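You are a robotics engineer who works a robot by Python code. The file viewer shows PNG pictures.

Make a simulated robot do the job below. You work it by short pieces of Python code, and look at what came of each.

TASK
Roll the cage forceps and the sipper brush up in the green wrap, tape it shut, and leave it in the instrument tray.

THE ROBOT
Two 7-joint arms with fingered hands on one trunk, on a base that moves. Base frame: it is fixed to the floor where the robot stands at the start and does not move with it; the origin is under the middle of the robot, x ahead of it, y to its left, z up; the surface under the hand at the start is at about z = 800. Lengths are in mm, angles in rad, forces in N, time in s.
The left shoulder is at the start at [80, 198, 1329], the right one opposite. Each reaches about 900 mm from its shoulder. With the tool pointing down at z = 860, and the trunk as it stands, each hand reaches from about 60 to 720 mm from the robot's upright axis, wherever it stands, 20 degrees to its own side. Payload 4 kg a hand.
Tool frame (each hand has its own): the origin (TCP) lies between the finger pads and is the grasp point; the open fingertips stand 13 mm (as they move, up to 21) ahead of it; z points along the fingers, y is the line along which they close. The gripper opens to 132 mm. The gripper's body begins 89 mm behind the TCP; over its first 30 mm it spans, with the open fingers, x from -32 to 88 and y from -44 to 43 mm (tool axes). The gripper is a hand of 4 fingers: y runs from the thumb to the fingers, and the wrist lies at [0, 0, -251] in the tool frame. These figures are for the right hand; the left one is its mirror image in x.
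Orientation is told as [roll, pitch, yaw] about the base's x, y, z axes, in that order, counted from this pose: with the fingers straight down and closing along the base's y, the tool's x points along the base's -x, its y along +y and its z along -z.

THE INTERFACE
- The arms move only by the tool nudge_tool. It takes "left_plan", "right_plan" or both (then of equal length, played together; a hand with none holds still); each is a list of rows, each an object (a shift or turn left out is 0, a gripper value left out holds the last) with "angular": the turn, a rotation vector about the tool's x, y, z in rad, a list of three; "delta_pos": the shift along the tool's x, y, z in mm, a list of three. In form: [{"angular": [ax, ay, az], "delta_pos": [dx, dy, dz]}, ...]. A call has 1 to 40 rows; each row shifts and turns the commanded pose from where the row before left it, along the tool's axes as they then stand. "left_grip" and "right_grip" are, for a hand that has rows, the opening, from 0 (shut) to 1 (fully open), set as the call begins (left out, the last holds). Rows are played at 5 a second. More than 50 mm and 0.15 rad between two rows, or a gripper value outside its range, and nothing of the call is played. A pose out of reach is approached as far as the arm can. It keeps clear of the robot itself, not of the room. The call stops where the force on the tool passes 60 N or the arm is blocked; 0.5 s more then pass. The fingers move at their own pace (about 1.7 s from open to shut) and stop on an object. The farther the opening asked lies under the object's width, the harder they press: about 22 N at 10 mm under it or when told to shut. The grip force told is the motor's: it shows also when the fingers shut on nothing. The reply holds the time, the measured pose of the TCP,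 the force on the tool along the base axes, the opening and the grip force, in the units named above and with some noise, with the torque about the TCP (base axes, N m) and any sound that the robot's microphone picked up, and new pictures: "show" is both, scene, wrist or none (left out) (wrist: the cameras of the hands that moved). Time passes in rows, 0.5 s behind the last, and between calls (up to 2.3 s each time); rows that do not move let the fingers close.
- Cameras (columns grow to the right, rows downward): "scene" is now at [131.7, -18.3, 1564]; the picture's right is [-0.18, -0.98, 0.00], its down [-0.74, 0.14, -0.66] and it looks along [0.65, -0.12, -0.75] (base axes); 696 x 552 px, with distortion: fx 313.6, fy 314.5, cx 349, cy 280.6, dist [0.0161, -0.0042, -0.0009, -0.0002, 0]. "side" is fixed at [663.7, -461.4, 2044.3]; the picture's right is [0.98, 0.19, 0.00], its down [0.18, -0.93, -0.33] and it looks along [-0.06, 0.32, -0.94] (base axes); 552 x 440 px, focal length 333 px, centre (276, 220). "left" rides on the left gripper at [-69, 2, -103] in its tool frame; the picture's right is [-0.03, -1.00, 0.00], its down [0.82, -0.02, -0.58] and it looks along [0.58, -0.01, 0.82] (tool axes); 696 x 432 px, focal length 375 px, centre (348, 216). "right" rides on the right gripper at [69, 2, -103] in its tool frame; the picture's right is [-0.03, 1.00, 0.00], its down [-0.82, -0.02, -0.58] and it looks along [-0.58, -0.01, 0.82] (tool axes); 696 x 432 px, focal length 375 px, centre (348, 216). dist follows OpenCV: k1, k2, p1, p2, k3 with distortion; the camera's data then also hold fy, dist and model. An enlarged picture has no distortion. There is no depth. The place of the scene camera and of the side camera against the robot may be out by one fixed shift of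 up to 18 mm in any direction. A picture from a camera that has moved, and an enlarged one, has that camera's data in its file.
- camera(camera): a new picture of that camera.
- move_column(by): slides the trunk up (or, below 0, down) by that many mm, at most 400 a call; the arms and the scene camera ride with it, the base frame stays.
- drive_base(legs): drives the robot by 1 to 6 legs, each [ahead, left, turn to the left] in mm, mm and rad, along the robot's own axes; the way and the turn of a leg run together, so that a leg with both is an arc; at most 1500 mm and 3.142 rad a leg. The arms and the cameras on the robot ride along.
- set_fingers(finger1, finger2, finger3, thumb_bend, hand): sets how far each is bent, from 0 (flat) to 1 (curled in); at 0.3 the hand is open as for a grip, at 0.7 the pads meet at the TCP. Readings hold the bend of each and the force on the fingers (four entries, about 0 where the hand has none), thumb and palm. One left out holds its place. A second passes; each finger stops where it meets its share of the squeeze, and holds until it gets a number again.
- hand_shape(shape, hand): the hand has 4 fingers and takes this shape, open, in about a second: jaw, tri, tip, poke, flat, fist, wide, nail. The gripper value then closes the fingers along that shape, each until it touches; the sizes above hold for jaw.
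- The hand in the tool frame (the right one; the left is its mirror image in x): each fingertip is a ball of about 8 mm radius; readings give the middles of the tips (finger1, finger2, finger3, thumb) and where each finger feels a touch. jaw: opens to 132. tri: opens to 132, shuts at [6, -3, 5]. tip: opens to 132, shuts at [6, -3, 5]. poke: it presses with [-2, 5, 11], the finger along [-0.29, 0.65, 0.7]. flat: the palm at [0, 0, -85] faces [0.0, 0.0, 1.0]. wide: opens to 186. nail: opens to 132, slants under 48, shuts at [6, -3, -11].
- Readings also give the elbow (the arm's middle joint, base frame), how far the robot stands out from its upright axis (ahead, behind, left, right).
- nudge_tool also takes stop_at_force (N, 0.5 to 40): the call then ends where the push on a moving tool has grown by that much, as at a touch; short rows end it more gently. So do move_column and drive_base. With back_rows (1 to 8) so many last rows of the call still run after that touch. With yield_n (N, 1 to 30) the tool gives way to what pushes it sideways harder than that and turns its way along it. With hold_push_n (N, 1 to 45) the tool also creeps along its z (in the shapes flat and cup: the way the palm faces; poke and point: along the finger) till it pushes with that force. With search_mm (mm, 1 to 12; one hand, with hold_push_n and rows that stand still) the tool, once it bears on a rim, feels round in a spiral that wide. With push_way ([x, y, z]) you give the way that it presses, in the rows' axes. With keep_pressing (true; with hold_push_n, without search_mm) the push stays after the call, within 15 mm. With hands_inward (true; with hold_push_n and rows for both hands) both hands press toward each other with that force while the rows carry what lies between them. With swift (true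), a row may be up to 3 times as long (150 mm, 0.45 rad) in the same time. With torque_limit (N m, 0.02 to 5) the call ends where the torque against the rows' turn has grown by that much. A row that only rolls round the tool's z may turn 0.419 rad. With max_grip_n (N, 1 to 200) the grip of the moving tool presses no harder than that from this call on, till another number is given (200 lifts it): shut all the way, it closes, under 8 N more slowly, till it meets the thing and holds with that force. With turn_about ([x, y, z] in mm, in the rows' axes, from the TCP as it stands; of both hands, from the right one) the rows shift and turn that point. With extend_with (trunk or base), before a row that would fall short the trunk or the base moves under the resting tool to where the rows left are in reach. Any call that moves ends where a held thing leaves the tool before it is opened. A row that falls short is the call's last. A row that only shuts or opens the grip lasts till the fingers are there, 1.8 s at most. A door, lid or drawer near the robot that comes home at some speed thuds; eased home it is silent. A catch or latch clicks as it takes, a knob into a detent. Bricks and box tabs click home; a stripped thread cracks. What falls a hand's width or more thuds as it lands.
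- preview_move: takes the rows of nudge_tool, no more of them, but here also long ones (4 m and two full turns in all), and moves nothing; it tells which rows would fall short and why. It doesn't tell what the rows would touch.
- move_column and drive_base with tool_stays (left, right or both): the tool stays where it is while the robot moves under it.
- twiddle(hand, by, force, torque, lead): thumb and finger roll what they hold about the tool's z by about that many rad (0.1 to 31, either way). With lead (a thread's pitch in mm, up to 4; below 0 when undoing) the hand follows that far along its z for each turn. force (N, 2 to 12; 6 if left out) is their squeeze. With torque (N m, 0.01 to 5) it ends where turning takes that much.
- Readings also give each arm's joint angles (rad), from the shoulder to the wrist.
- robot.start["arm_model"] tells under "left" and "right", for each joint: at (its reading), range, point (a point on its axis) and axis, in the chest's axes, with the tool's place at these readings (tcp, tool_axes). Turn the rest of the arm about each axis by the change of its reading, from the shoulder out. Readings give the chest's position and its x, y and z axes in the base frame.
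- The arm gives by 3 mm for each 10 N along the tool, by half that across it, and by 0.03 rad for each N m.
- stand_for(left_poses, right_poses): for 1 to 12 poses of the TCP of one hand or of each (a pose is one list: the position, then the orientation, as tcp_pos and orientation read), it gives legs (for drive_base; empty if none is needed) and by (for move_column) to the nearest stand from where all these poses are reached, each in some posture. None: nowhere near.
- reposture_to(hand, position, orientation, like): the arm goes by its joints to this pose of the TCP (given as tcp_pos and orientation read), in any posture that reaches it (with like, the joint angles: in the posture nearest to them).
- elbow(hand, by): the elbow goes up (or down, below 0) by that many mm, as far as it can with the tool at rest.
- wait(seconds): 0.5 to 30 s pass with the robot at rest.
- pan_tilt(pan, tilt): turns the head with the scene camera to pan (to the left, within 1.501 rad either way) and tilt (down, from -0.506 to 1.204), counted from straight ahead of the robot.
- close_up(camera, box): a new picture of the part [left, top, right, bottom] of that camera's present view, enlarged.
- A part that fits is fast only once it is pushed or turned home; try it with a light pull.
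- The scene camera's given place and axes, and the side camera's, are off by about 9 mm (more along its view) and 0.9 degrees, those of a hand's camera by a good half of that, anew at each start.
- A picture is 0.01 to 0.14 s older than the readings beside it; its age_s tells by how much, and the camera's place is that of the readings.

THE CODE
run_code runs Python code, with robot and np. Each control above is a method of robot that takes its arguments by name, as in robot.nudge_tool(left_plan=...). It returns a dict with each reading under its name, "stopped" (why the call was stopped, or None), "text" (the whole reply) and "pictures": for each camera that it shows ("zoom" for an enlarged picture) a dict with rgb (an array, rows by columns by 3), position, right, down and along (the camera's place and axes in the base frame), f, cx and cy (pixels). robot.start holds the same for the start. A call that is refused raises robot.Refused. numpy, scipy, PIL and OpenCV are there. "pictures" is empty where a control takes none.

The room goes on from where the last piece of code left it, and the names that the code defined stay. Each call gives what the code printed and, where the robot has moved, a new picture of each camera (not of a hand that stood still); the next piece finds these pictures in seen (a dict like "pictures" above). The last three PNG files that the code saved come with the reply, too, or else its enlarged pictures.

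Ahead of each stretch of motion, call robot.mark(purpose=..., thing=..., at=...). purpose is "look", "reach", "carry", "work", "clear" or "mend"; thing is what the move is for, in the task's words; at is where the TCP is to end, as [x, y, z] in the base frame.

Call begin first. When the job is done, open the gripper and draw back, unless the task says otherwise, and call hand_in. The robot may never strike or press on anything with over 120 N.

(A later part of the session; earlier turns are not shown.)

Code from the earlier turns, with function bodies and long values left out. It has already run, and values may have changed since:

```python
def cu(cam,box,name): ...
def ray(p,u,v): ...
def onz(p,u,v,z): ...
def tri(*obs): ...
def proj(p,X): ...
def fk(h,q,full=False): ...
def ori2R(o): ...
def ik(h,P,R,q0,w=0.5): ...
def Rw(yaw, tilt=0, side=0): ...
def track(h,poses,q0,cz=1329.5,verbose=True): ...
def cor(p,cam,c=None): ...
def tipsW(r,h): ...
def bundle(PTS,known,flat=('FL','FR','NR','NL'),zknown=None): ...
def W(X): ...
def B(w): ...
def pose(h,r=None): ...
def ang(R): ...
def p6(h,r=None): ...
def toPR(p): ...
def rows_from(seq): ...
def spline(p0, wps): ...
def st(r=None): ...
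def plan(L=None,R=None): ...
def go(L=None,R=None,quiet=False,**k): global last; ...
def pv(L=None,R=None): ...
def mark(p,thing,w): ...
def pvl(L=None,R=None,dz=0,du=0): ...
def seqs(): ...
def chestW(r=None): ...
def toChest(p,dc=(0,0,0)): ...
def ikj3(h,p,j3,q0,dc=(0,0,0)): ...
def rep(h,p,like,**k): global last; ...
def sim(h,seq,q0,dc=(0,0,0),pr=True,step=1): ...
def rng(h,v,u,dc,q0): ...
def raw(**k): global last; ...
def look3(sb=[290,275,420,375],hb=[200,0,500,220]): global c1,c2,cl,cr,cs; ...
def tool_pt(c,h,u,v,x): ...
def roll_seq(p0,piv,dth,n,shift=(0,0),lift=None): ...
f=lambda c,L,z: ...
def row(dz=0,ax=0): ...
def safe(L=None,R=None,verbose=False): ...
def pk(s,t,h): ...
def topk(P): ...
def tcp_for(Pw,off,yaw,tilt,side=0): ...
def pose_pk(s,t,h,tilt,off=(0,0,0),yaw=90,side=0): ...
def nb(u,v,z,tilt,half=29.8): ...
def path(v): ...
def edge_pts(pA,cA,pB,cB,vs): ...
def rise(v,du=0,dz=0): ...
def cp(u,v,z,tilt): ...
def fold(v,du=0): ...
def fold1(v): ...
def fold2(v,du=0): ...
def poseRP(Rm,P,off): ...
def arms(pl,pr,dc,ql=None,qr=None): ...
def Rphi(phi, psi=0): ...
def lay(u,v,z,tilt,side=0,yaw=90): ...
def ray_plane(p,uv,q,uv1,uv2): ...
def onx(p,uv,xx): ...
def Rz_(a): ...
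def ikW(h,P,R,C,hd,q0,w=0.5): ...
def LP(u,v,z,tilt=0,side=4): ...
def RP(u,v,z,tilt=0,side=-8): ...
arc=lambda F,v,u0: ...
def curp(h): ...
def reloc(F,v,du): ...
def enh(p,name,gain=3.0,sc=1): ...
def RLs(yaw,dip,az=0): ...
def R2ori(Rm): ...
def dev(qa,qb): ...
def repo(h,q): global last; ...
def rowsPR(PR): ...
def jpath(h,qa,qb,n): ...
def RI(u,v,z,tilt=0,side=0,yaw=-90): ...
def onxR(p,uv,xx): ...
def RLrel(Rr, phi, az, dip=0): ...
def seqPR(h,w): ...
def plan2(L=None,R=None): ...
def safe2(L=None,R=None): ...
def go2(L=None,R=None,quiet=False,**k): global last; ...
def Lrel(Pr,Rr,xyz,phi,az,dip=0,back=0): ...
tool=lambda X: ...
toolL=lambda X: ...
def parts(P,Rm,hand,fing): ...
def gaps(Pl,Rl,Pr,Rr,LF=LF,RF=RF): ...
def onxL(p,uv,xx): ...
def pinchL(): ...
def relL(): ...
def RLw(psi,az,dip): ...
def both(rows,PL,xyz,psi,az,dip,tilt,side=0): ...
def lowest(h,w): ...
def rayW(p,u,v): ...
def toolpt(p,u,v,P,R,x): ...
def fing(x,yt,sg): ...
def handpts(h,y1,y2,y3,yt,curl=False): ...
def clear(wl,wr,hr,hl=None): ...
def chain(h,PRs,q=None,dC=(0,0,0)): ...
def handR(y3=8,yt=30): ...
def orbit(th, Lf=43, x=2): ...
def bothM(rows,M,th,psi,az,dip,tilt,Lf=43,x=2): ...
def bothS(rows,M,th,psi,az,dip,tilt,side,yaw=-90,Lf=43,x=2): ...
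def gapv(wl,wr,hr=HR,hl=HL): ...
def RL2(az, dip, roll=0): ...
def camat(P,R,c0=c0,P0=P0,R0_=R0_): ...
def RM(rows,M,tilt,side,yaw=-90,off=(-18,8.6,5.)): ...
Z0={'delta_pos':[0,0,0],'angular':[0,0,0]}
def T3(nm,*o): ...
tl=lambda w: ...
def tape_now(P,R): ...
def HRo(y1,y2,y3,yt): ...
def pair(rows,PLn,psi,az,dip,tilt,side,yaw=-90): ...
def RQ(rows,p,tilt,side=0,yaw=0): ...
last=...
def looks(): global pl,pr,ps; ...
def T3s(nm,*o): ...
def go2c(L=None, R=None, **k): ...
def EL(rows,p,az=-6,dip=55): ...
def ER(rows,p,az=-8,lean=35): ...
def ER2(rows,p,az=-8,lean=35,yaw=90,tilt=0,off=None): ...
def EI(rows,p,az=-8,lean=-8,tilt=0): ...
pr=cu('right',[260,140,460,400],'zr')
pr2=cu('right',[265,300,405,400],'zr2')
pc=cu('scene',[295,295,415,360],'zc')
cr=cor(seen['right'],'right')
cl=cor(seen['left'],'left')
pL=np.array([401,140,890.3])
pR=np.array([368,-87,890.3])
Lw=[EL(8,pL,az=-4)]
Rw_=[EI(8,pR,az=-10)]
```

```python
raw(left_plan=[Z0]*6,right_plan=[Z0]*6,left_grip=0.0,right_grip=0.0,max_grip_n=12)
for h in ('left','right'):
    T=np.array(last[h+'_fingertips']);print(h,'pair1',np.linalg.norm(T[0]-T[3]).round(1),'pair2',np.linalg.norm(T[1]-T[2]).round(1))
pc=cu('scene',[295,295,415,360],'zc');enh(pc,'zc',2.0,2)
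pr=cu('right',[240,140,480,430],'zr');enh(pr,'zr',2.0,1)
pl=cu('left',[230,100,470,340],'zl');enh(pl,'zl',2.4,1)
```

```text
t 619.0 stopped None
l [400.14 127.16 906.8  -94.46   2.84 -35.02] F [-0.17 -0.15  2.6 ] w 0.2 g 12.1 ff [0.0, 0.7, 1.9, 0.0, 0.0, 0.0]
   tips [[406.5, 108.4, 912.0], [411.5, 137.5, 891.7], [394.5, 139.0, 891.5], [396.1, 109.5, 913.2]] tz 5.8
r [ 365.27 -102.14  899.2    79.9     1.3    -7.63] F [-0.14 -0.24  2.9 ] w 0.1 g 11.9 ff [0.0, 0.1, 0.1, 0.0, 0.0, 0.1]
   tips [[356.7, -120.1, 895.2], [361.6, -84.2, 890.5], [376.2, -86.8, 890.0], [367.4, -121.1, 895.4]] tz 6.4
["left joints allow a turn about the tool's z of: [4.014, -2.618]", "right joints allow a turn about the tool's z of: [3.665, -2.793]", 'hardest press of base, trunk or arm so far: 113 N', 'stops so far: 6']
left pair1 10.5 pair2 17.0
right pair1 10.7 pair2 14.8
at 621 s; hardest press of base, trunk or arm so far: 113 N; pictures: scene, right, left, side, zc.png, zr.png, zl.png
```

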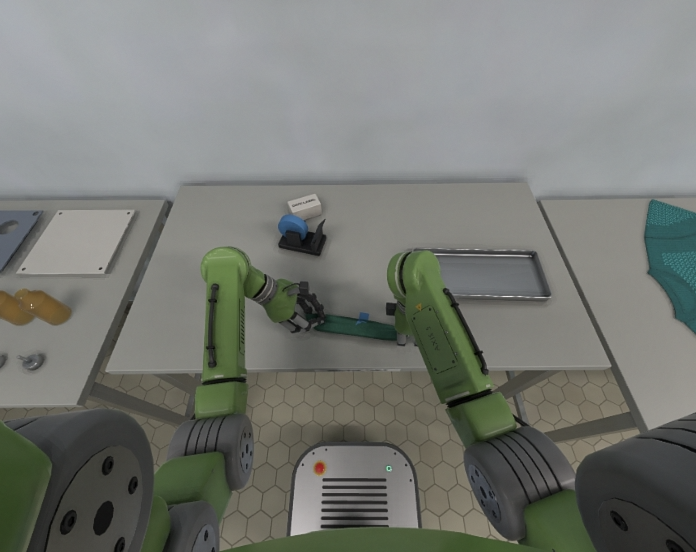

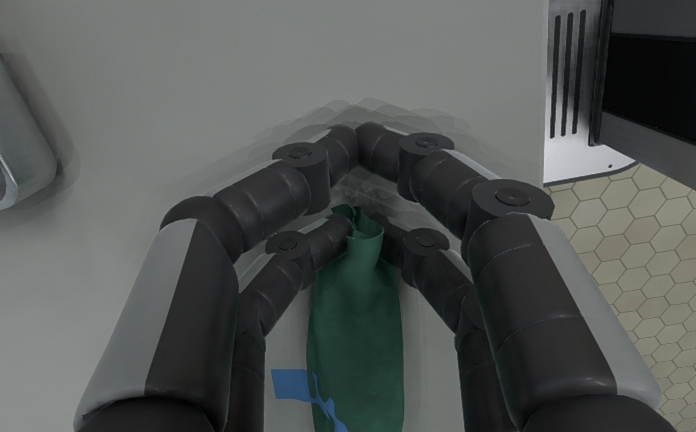

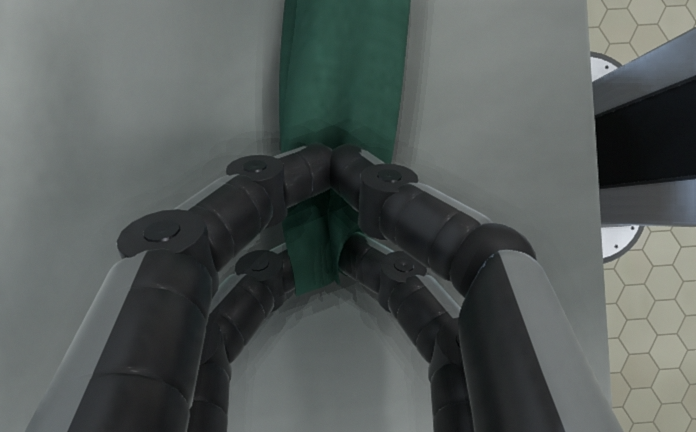

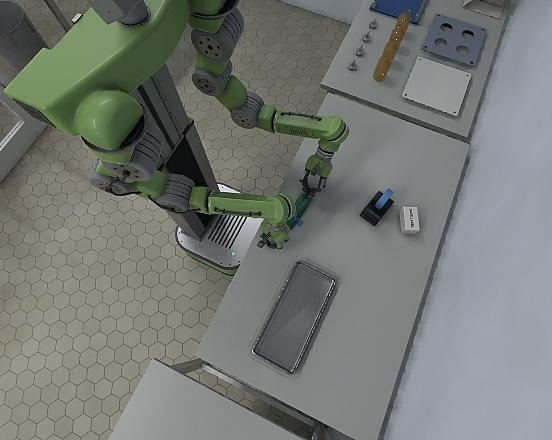

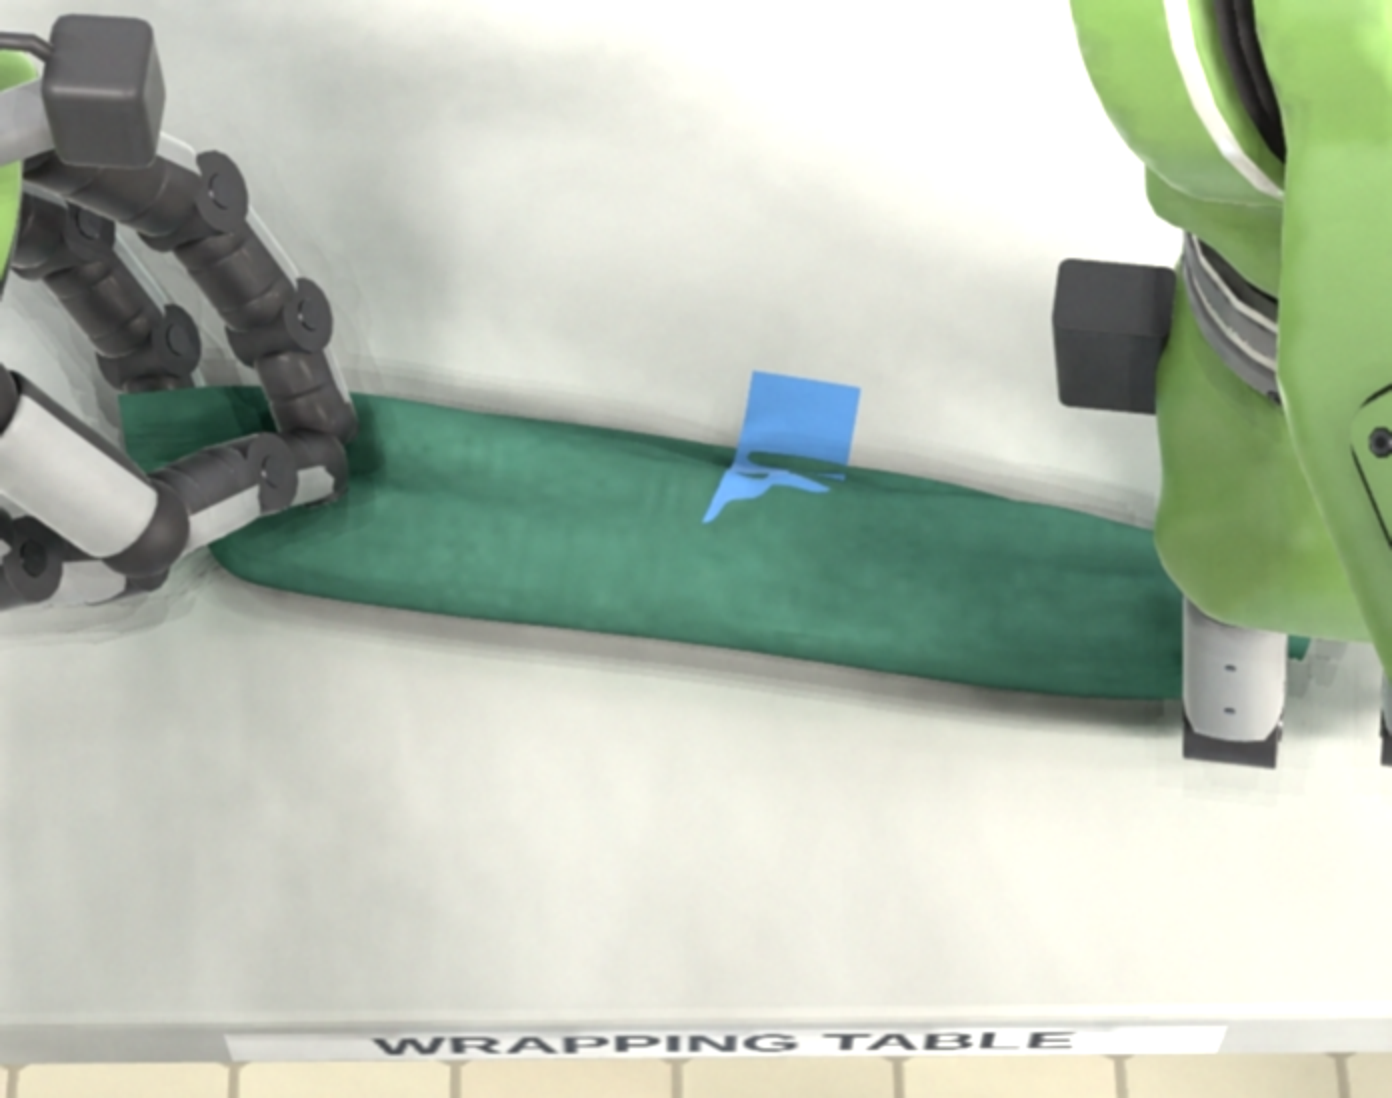

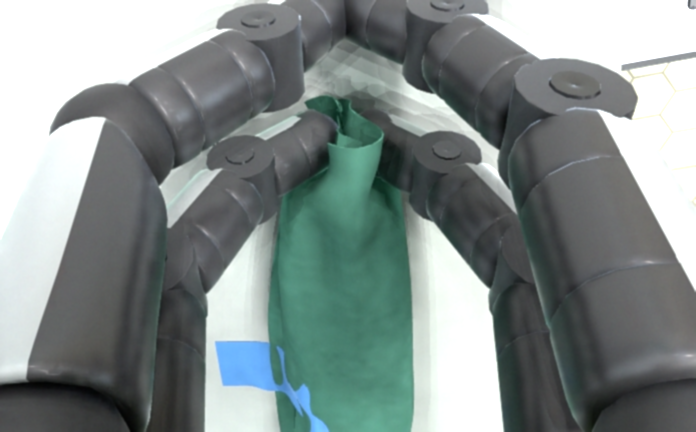

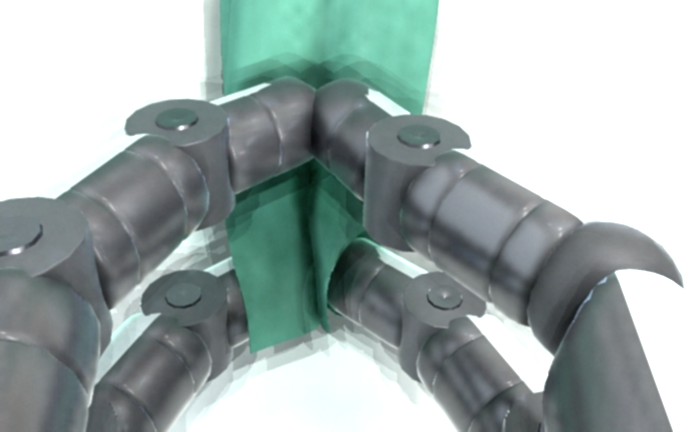

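```python
def both(ds,**k):
    (Pl,Rl),(Pr,Rr_)=pose('left'),pose('right')
    go2([(n,Pl+np.array(x,float),Rl) for n,x in ds],[(n,Pr+np.array(x,float),Rr_) for n,x in ds],**k)
    prs()
def prs():
    for h in ('left','right'):
        T=np.array(last[h+'_fingertips']);print(h,'pair1',np.linalg.norm(T[0]-T[3]).round(1),'pair2',np.linalg.norm(T[1]-T[2]).round(1))
mark('work','the tape: turn its tail under the roll',pose('right')[0]+[8,0,20])
both([(7,(8,-1,21))])
pc=cu('scene',[295,285,415,350],'zc');enh(pc,'zc',2.0,2)
pr=cu('right',[240,300,420,432],'zr');enh(pr,'zr',2.0,1)
ps=cu('side',[275,200,325,240],'zs');enh(ps,'zs',1.8,1)
```

```text
t 622.8 stopped None
l [409.83 126.5  926.3  -94.39   2.8  -35.03] F [0.82 0.01 0.1 ] w 0.2 g 11.9 ff [0.1, 0.0, 0.1, 0.0, 0.0, 0.0]
   tips [[416.2, 107.7, 931.5], [421.1, 136.9, 911.2], [404.2, 138.4, 911.0], [406.6, 107.1, 933.4]] tz 5.9
r [ 373.36 -101.88  919.1    79.9     1.31   -7.68] F [ 0.07  0.53 -0.3 ] w 0.1 g 12.1 ff [0.1, 0.1, 0.1, 0.0, 0.0, 0.0]
   tips [[364.8, -119.9, 915.2], [369.7, -84.0, 910.4], [384.3, -86.5, 909.9], [375.5, -120.8, 915.3]] tz 6.4
["left joints allow a turn about the tool's z of: [4.014, -2.443]", "right joints allow a turn about the tool's z of: [3.84, -2.618]", 'hardest press of base, trunk or arm so far: 113 N', 'stops so far: 6']
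left pair1 9.8 pair2 17.0
right pair1 10.7 pair2 14.8
at 624 s; hardest press of base, trunk or arm so far: 113 N; pictures: scene, right, left, side, zc.png, zr.png, zs.png
```

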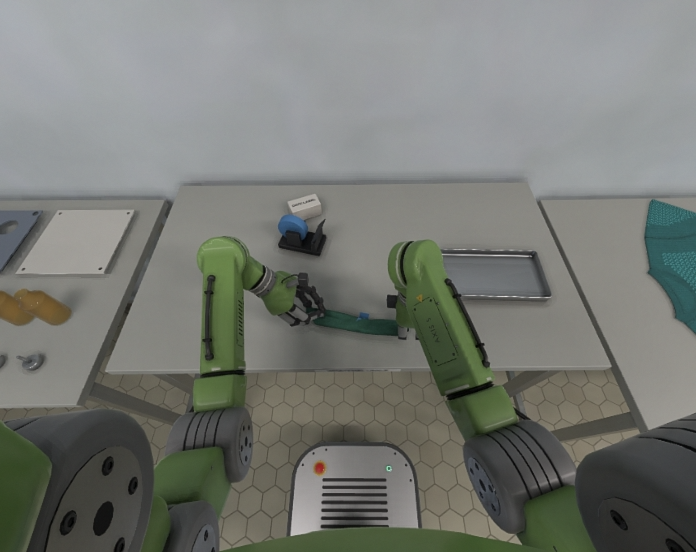

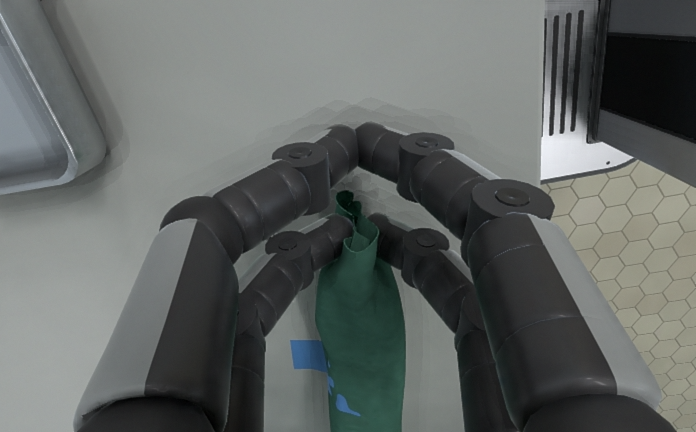

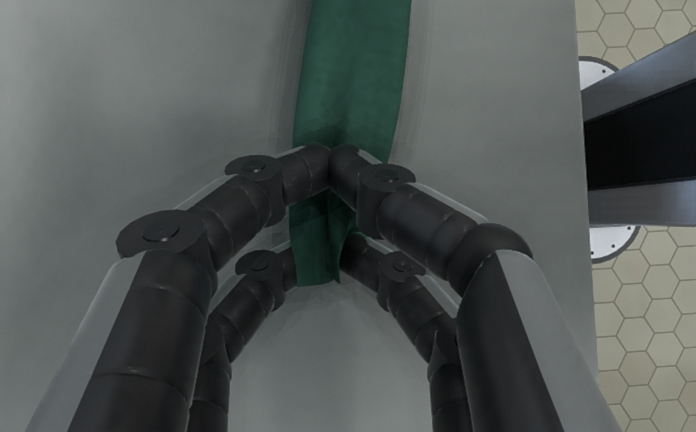

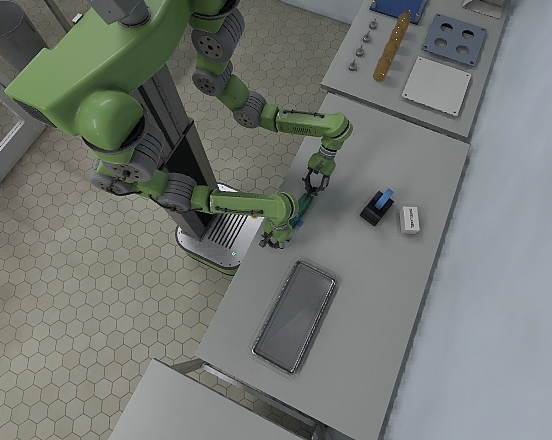

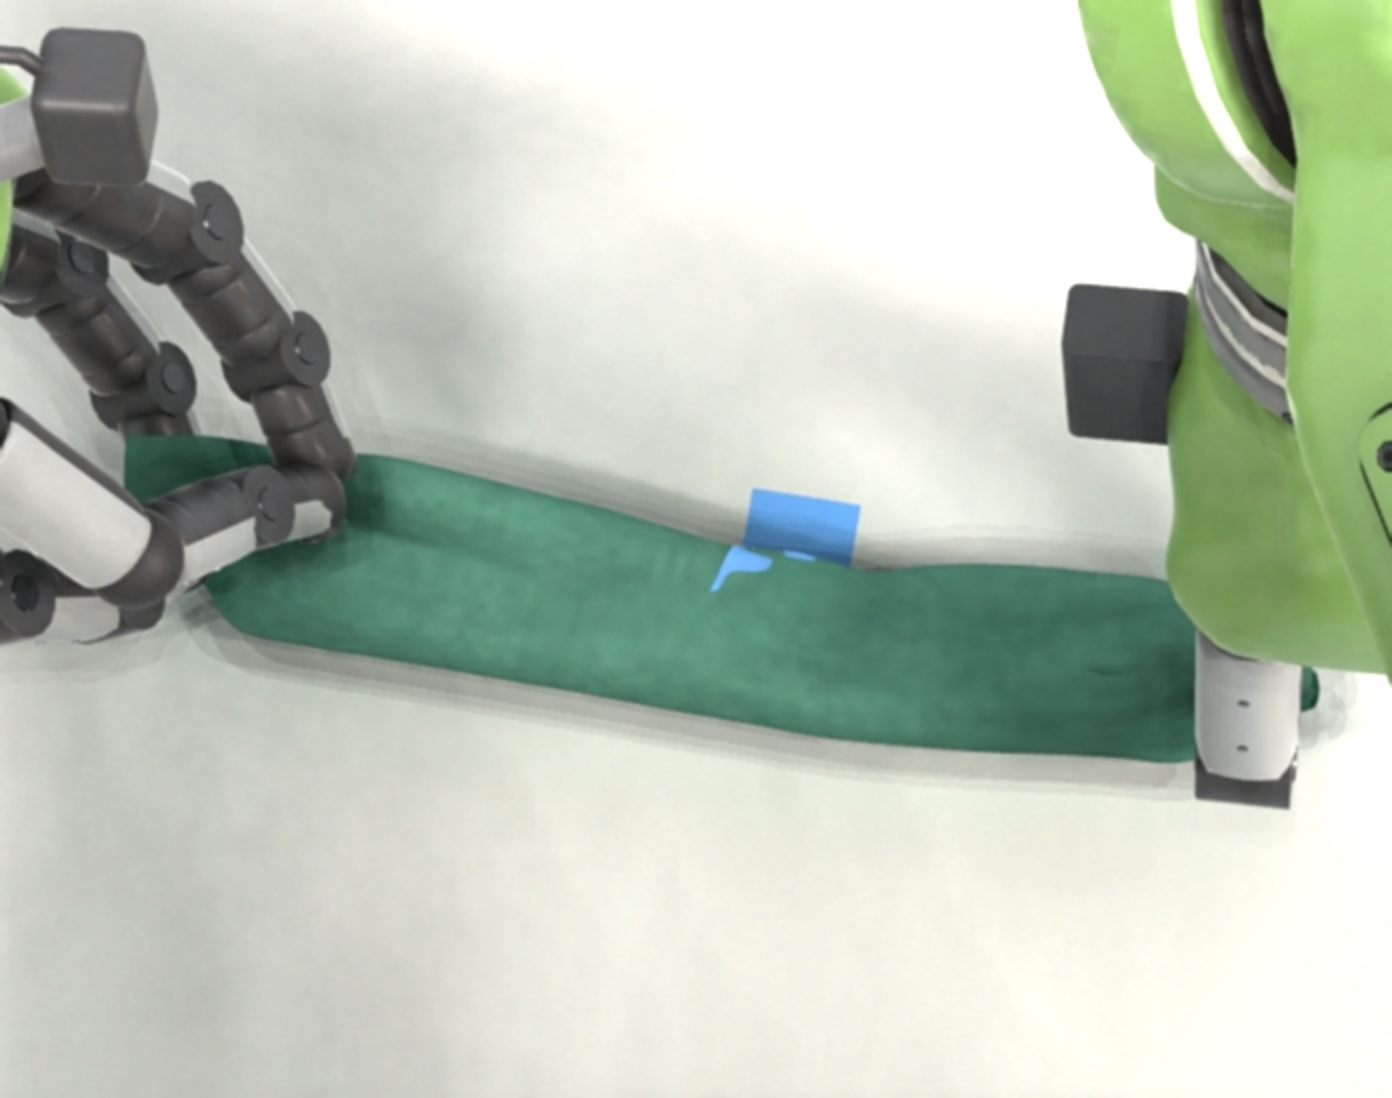

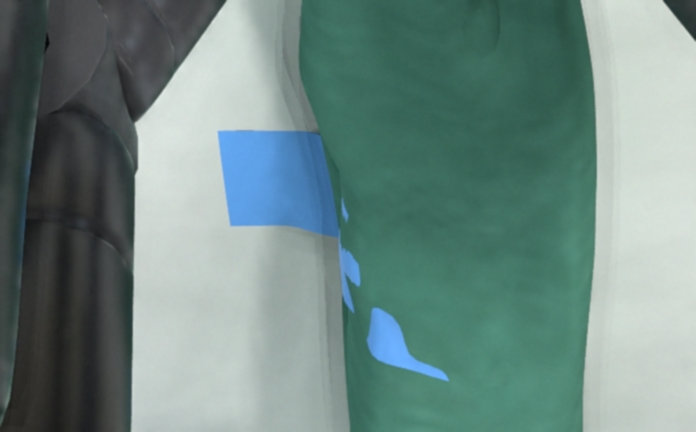

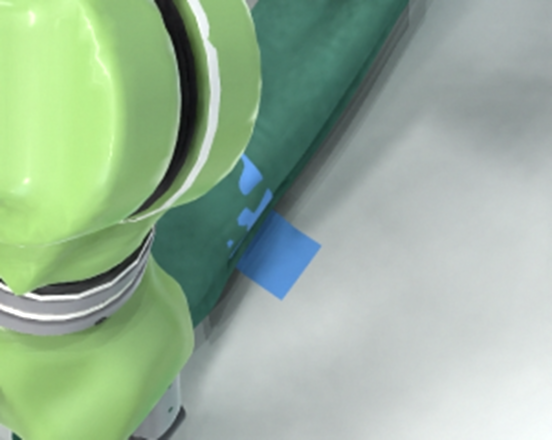

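```python
mark('work','the tape: turn its tail under the roll',pose('right')[0]+[24,-3,10])
both([(8,(24,-3,10))])
pc=cu('scene',[295,280,415,345],'zc');enh(pc,'zc',2.0,2)
pr=cu('right',[240,260,460,432],'zr');enh(pr,'zr',2.0,1)
ps=cu('side',[275,200,325,240],'zs');enh(ps,'zs',1.8,1)
```

```text
t 626.8 stopped None
l [432.02 124.65 936.   -94.66   2.96 -35.01] F [ 0.44 -0.09 -0.1 ] w 0.2 g 11.1 ff [0.1, 0.0, 0.0, 0.1, 0.0, 0.0]
   tips [[438.3, 105.8, 941.2], [443.4, 135.0, 920.9], [426.4, 136.5, 920.7], [428.7, 105.2, 943.1]] tz 5.9
r [ 399.02 -105.91  927.7    79.9     1.31   -7.68] F [-0.71  0.33 -0.1 ] w 0.1 g 11.9 ff [0.0, 0.0, 0.0, 0.0, 0.0, 0.1]
   tips [[390.5, -123.9, 923.8], [395.4, -88.0, 919.0], [410.0, -90.6, 918.5], [401.2, -124.9, 923.9]] tz 6.4
["left joints allow a turn about the tool's z of: [4.014, -2.443]", "right joints allow a turn about the tool's z of: [3.84, -2.618]", 'hardest press of base, trunk or arm so far: 113 N', 'stops so far: 6']
left pair1 9.8 pair2 17.0
right pair1 10.7 pair2 14.8
at 628 s; hardest press of base, trunk or arm so far: 113 N; pictures: scene, right, left, side, zc.png, zr.png, zs.png
```

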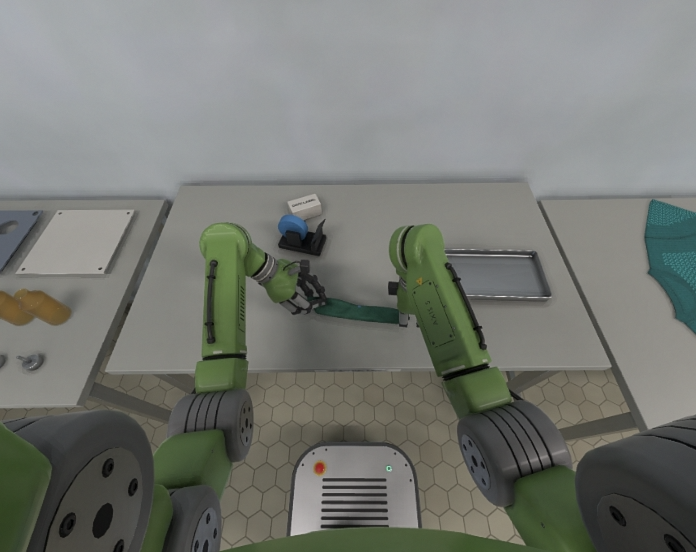

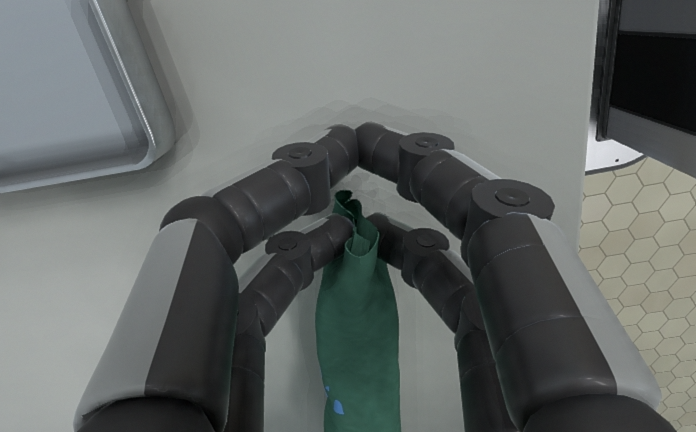

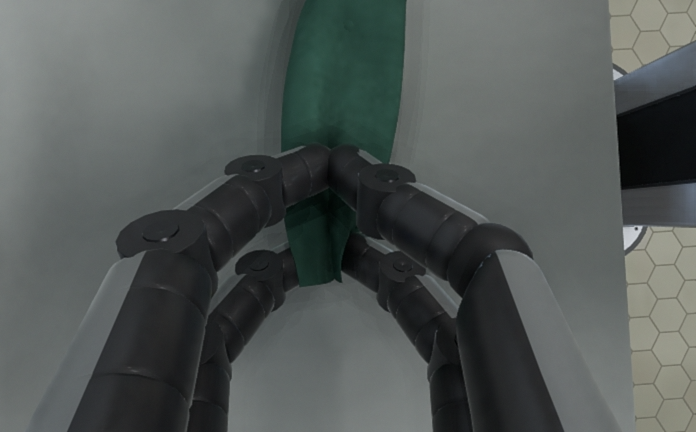

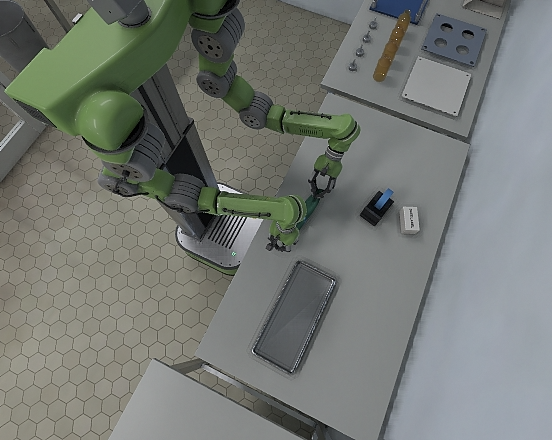

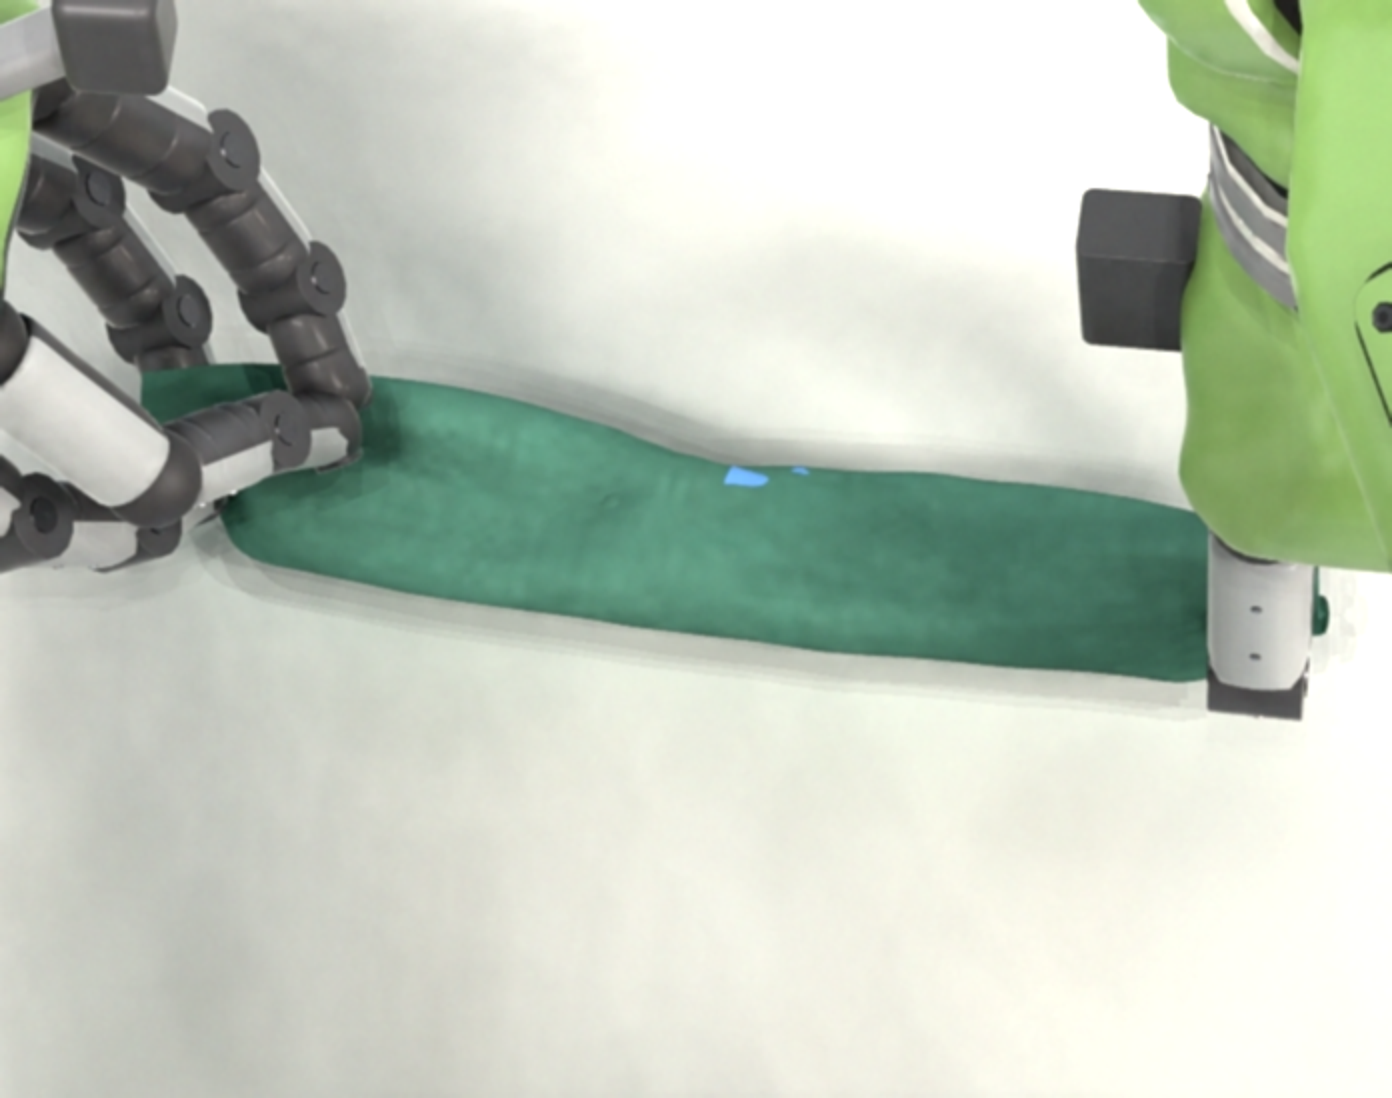

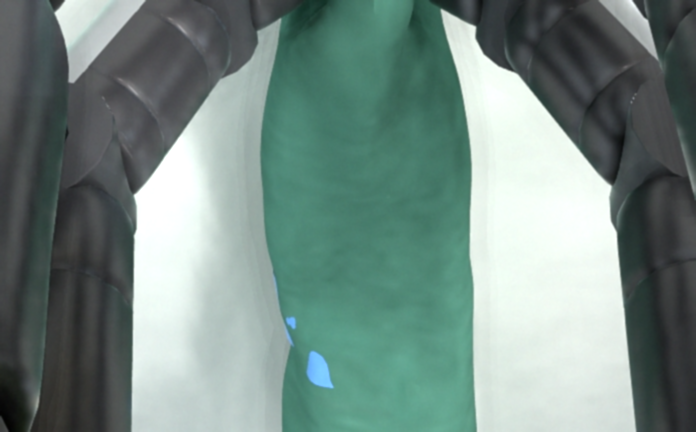

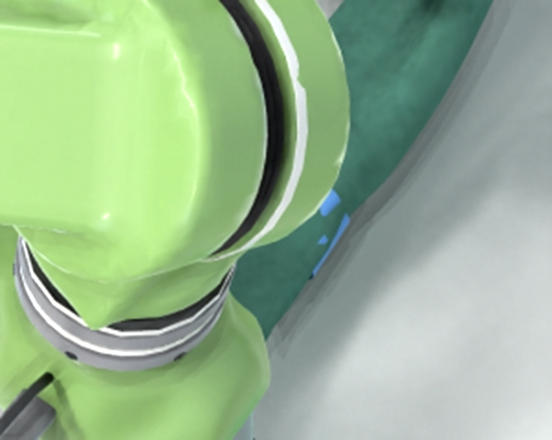

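```python
mark('work','the tape: turn its tail under the roll',pose('right')[0]+[28,-2,-10])
both([(4,(12,-1,-9)),(5,(28,-2,-10))])
pc=cu('scene',[295,270,415,335],'zc');enh(pc,'zc',2.0,2)
pr=cu('right',[240,260,460,432],'zr');enh(pr,'zr',2.0,1)
ps=cu('side',[285,195,335,235],'zs');enh(ps,'zs',1.8,1)
```

```text
t 630.9 stopped None
l [460.19 121.28 926.5  -94.66   2.96 -35.01] F [ 0.22 -0.05 -0.5 ] w 0.2 g 12.1 ff [0.0, 0.1, 0.0, 0.0, 0.0, 0.0]
   tips [[466.5, 102.5, 931.7], [471.5, 131.6, 911.4], [454.6, 133.2, 911.2], [456.9, 101.8, 933.6]] tz 5.9
r [ 426.35 -107.24  916.8    79.89    1.42   -7.66] F [ 0.22 -0.05  0.4 ] w 0.1 g 11.6 ff [0.1, 0.0, 0.0, 0.1, 0.0, 0.0]
   tips [[417.8, -125.2, 912.9], [422.7, -89.3, 908.1], [437.3, -91.9, 907.6], [428.5, -126.2, 913.0]] tz 6.4
["left joints allow a turn about the tool's z of: [4.014, -2.443]", "right joints allow a turn about the tool's z of: [3.84, -2.793]", 'hardest press of base, trunk or arm so far: 113 N', 'stops so far: 6']
left pair1 9.8 pair2 17.0
right pair1 10.7 pair2 14.8
at 633 s; hardest press of base, trunk or arm so far: 113 N; pictures: scene, right, left, side, zc.png, zr.png, zs.png
```

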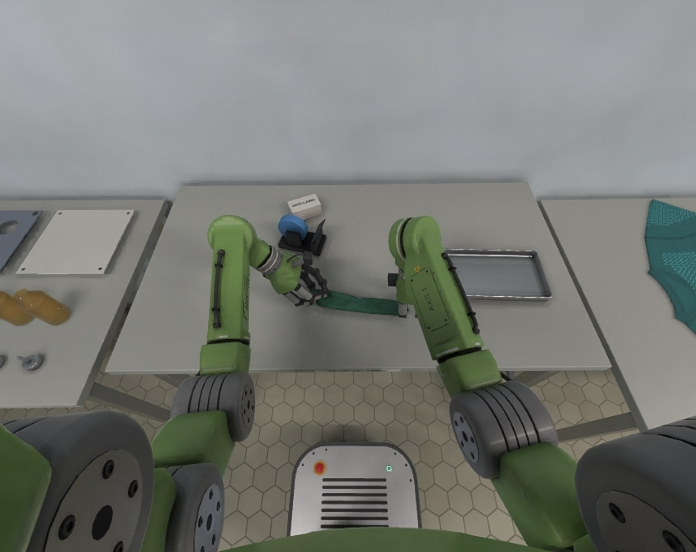

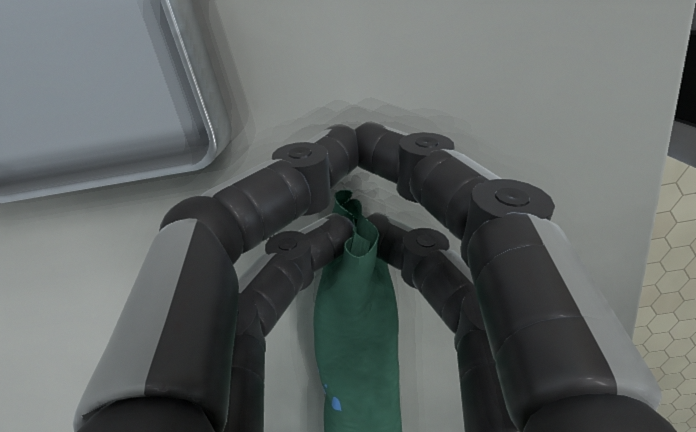

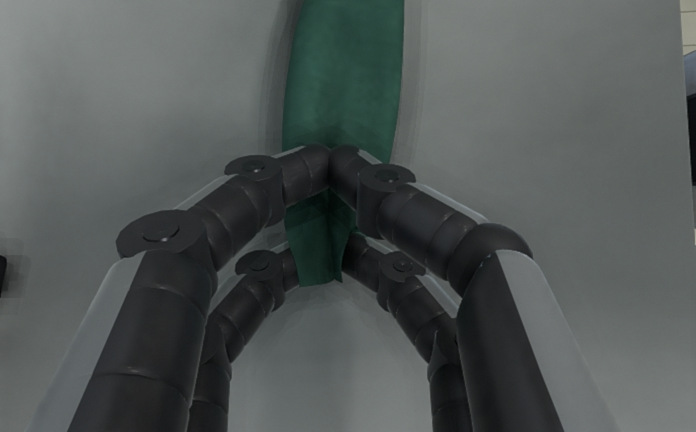

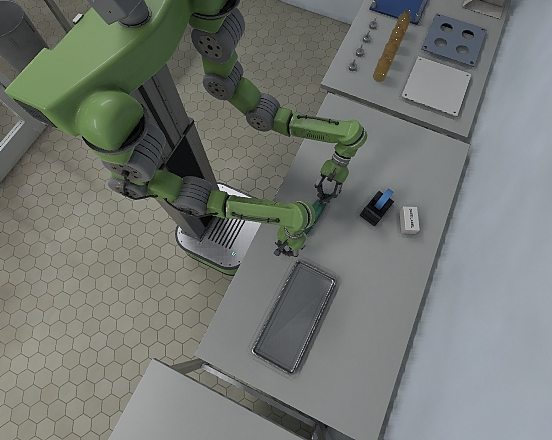

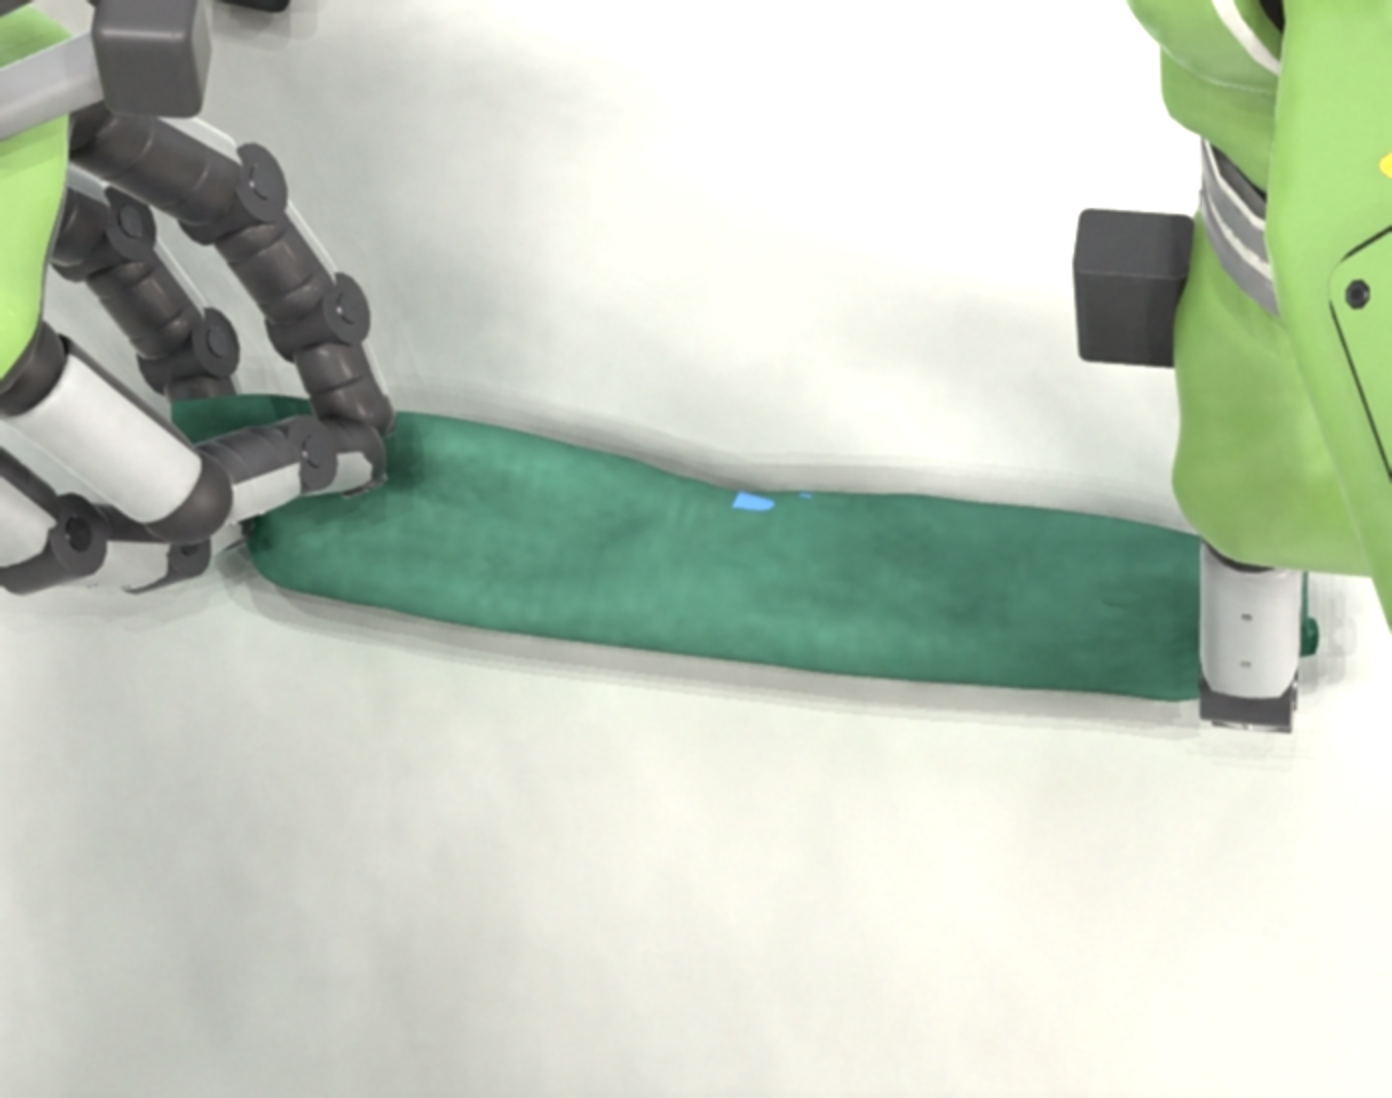

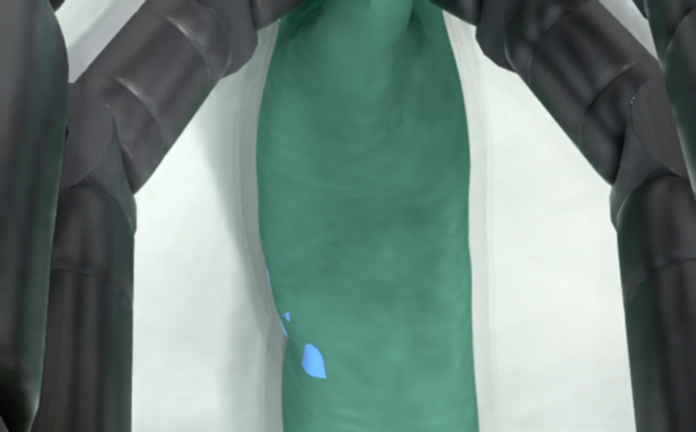

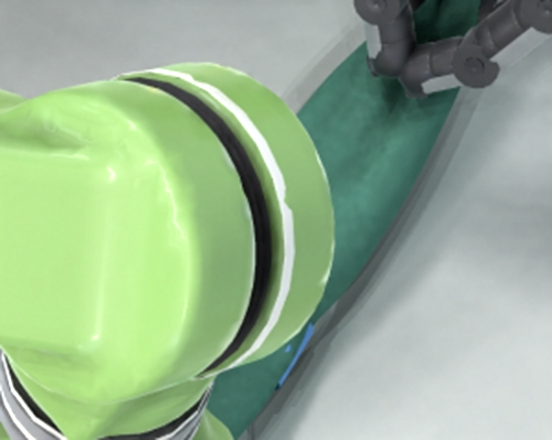

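```python
mark('carry','the taped roll',pose('right')[0]+[22,0,42])
both([(4,(9,0,10)),(6,(22,0,42))])
pc=cu('scene',[290,255,420,330],'zc');enh(pc,'zc',2.0,2)
pr=cu('right',[240,260,460,432],'zr');enh(pr,'zr',2.0,1)
ps=cu('side',[285,185,345,245],'zs');enh(ps,'zs',1.8,1)
```

```text
t 635.2 stopped None
l [483.04 120.85 967.6  -94.59   2.92 -35.02] F [-0.35 -1.43 -1.4 ] w 0.2 g 12.3 ff [0.0, 0.0, 0.0, 0.0, 0.0, 0.1]
   tips [[489.3, 102.0, 972.8], [494.4, 131.2, 952.5], [477.4, 132.7, 952.3], [479.8, 101.4, 974.7]] tz 5.9
r [ 447.72 -107.54  959.6    79.9     1.31   -7.68] F [ 0.05 -0.19 -0.1 ] w 0.1 g 11.8 ff [0.0, 0.0, 0.0, 0.1, 0.1, 0.0]
   tips [[439.2, -125.5, 955.7], [444.1, -89.7, 950.9], [458.7, -92.2, 950.4], [449.9, -126.5, 955.8]] tz 6.4
["left joints allow a turn about the tool's z of: [4.189, -2.443]", "right joints allow a turn about the tool's z of: [3.84, -2.618]", 'hardest press of base, trunk or arm so far: 113 N', 'stops so far: 6']
left pair1 9.8 pair2 17.0
right pair1 10.7 pair2 14.8
at 637 s; hardest press of base, trunk or arm so far: 113 N; pictures: scene, right, left, side, zc.png, zr.png, zs.png
```

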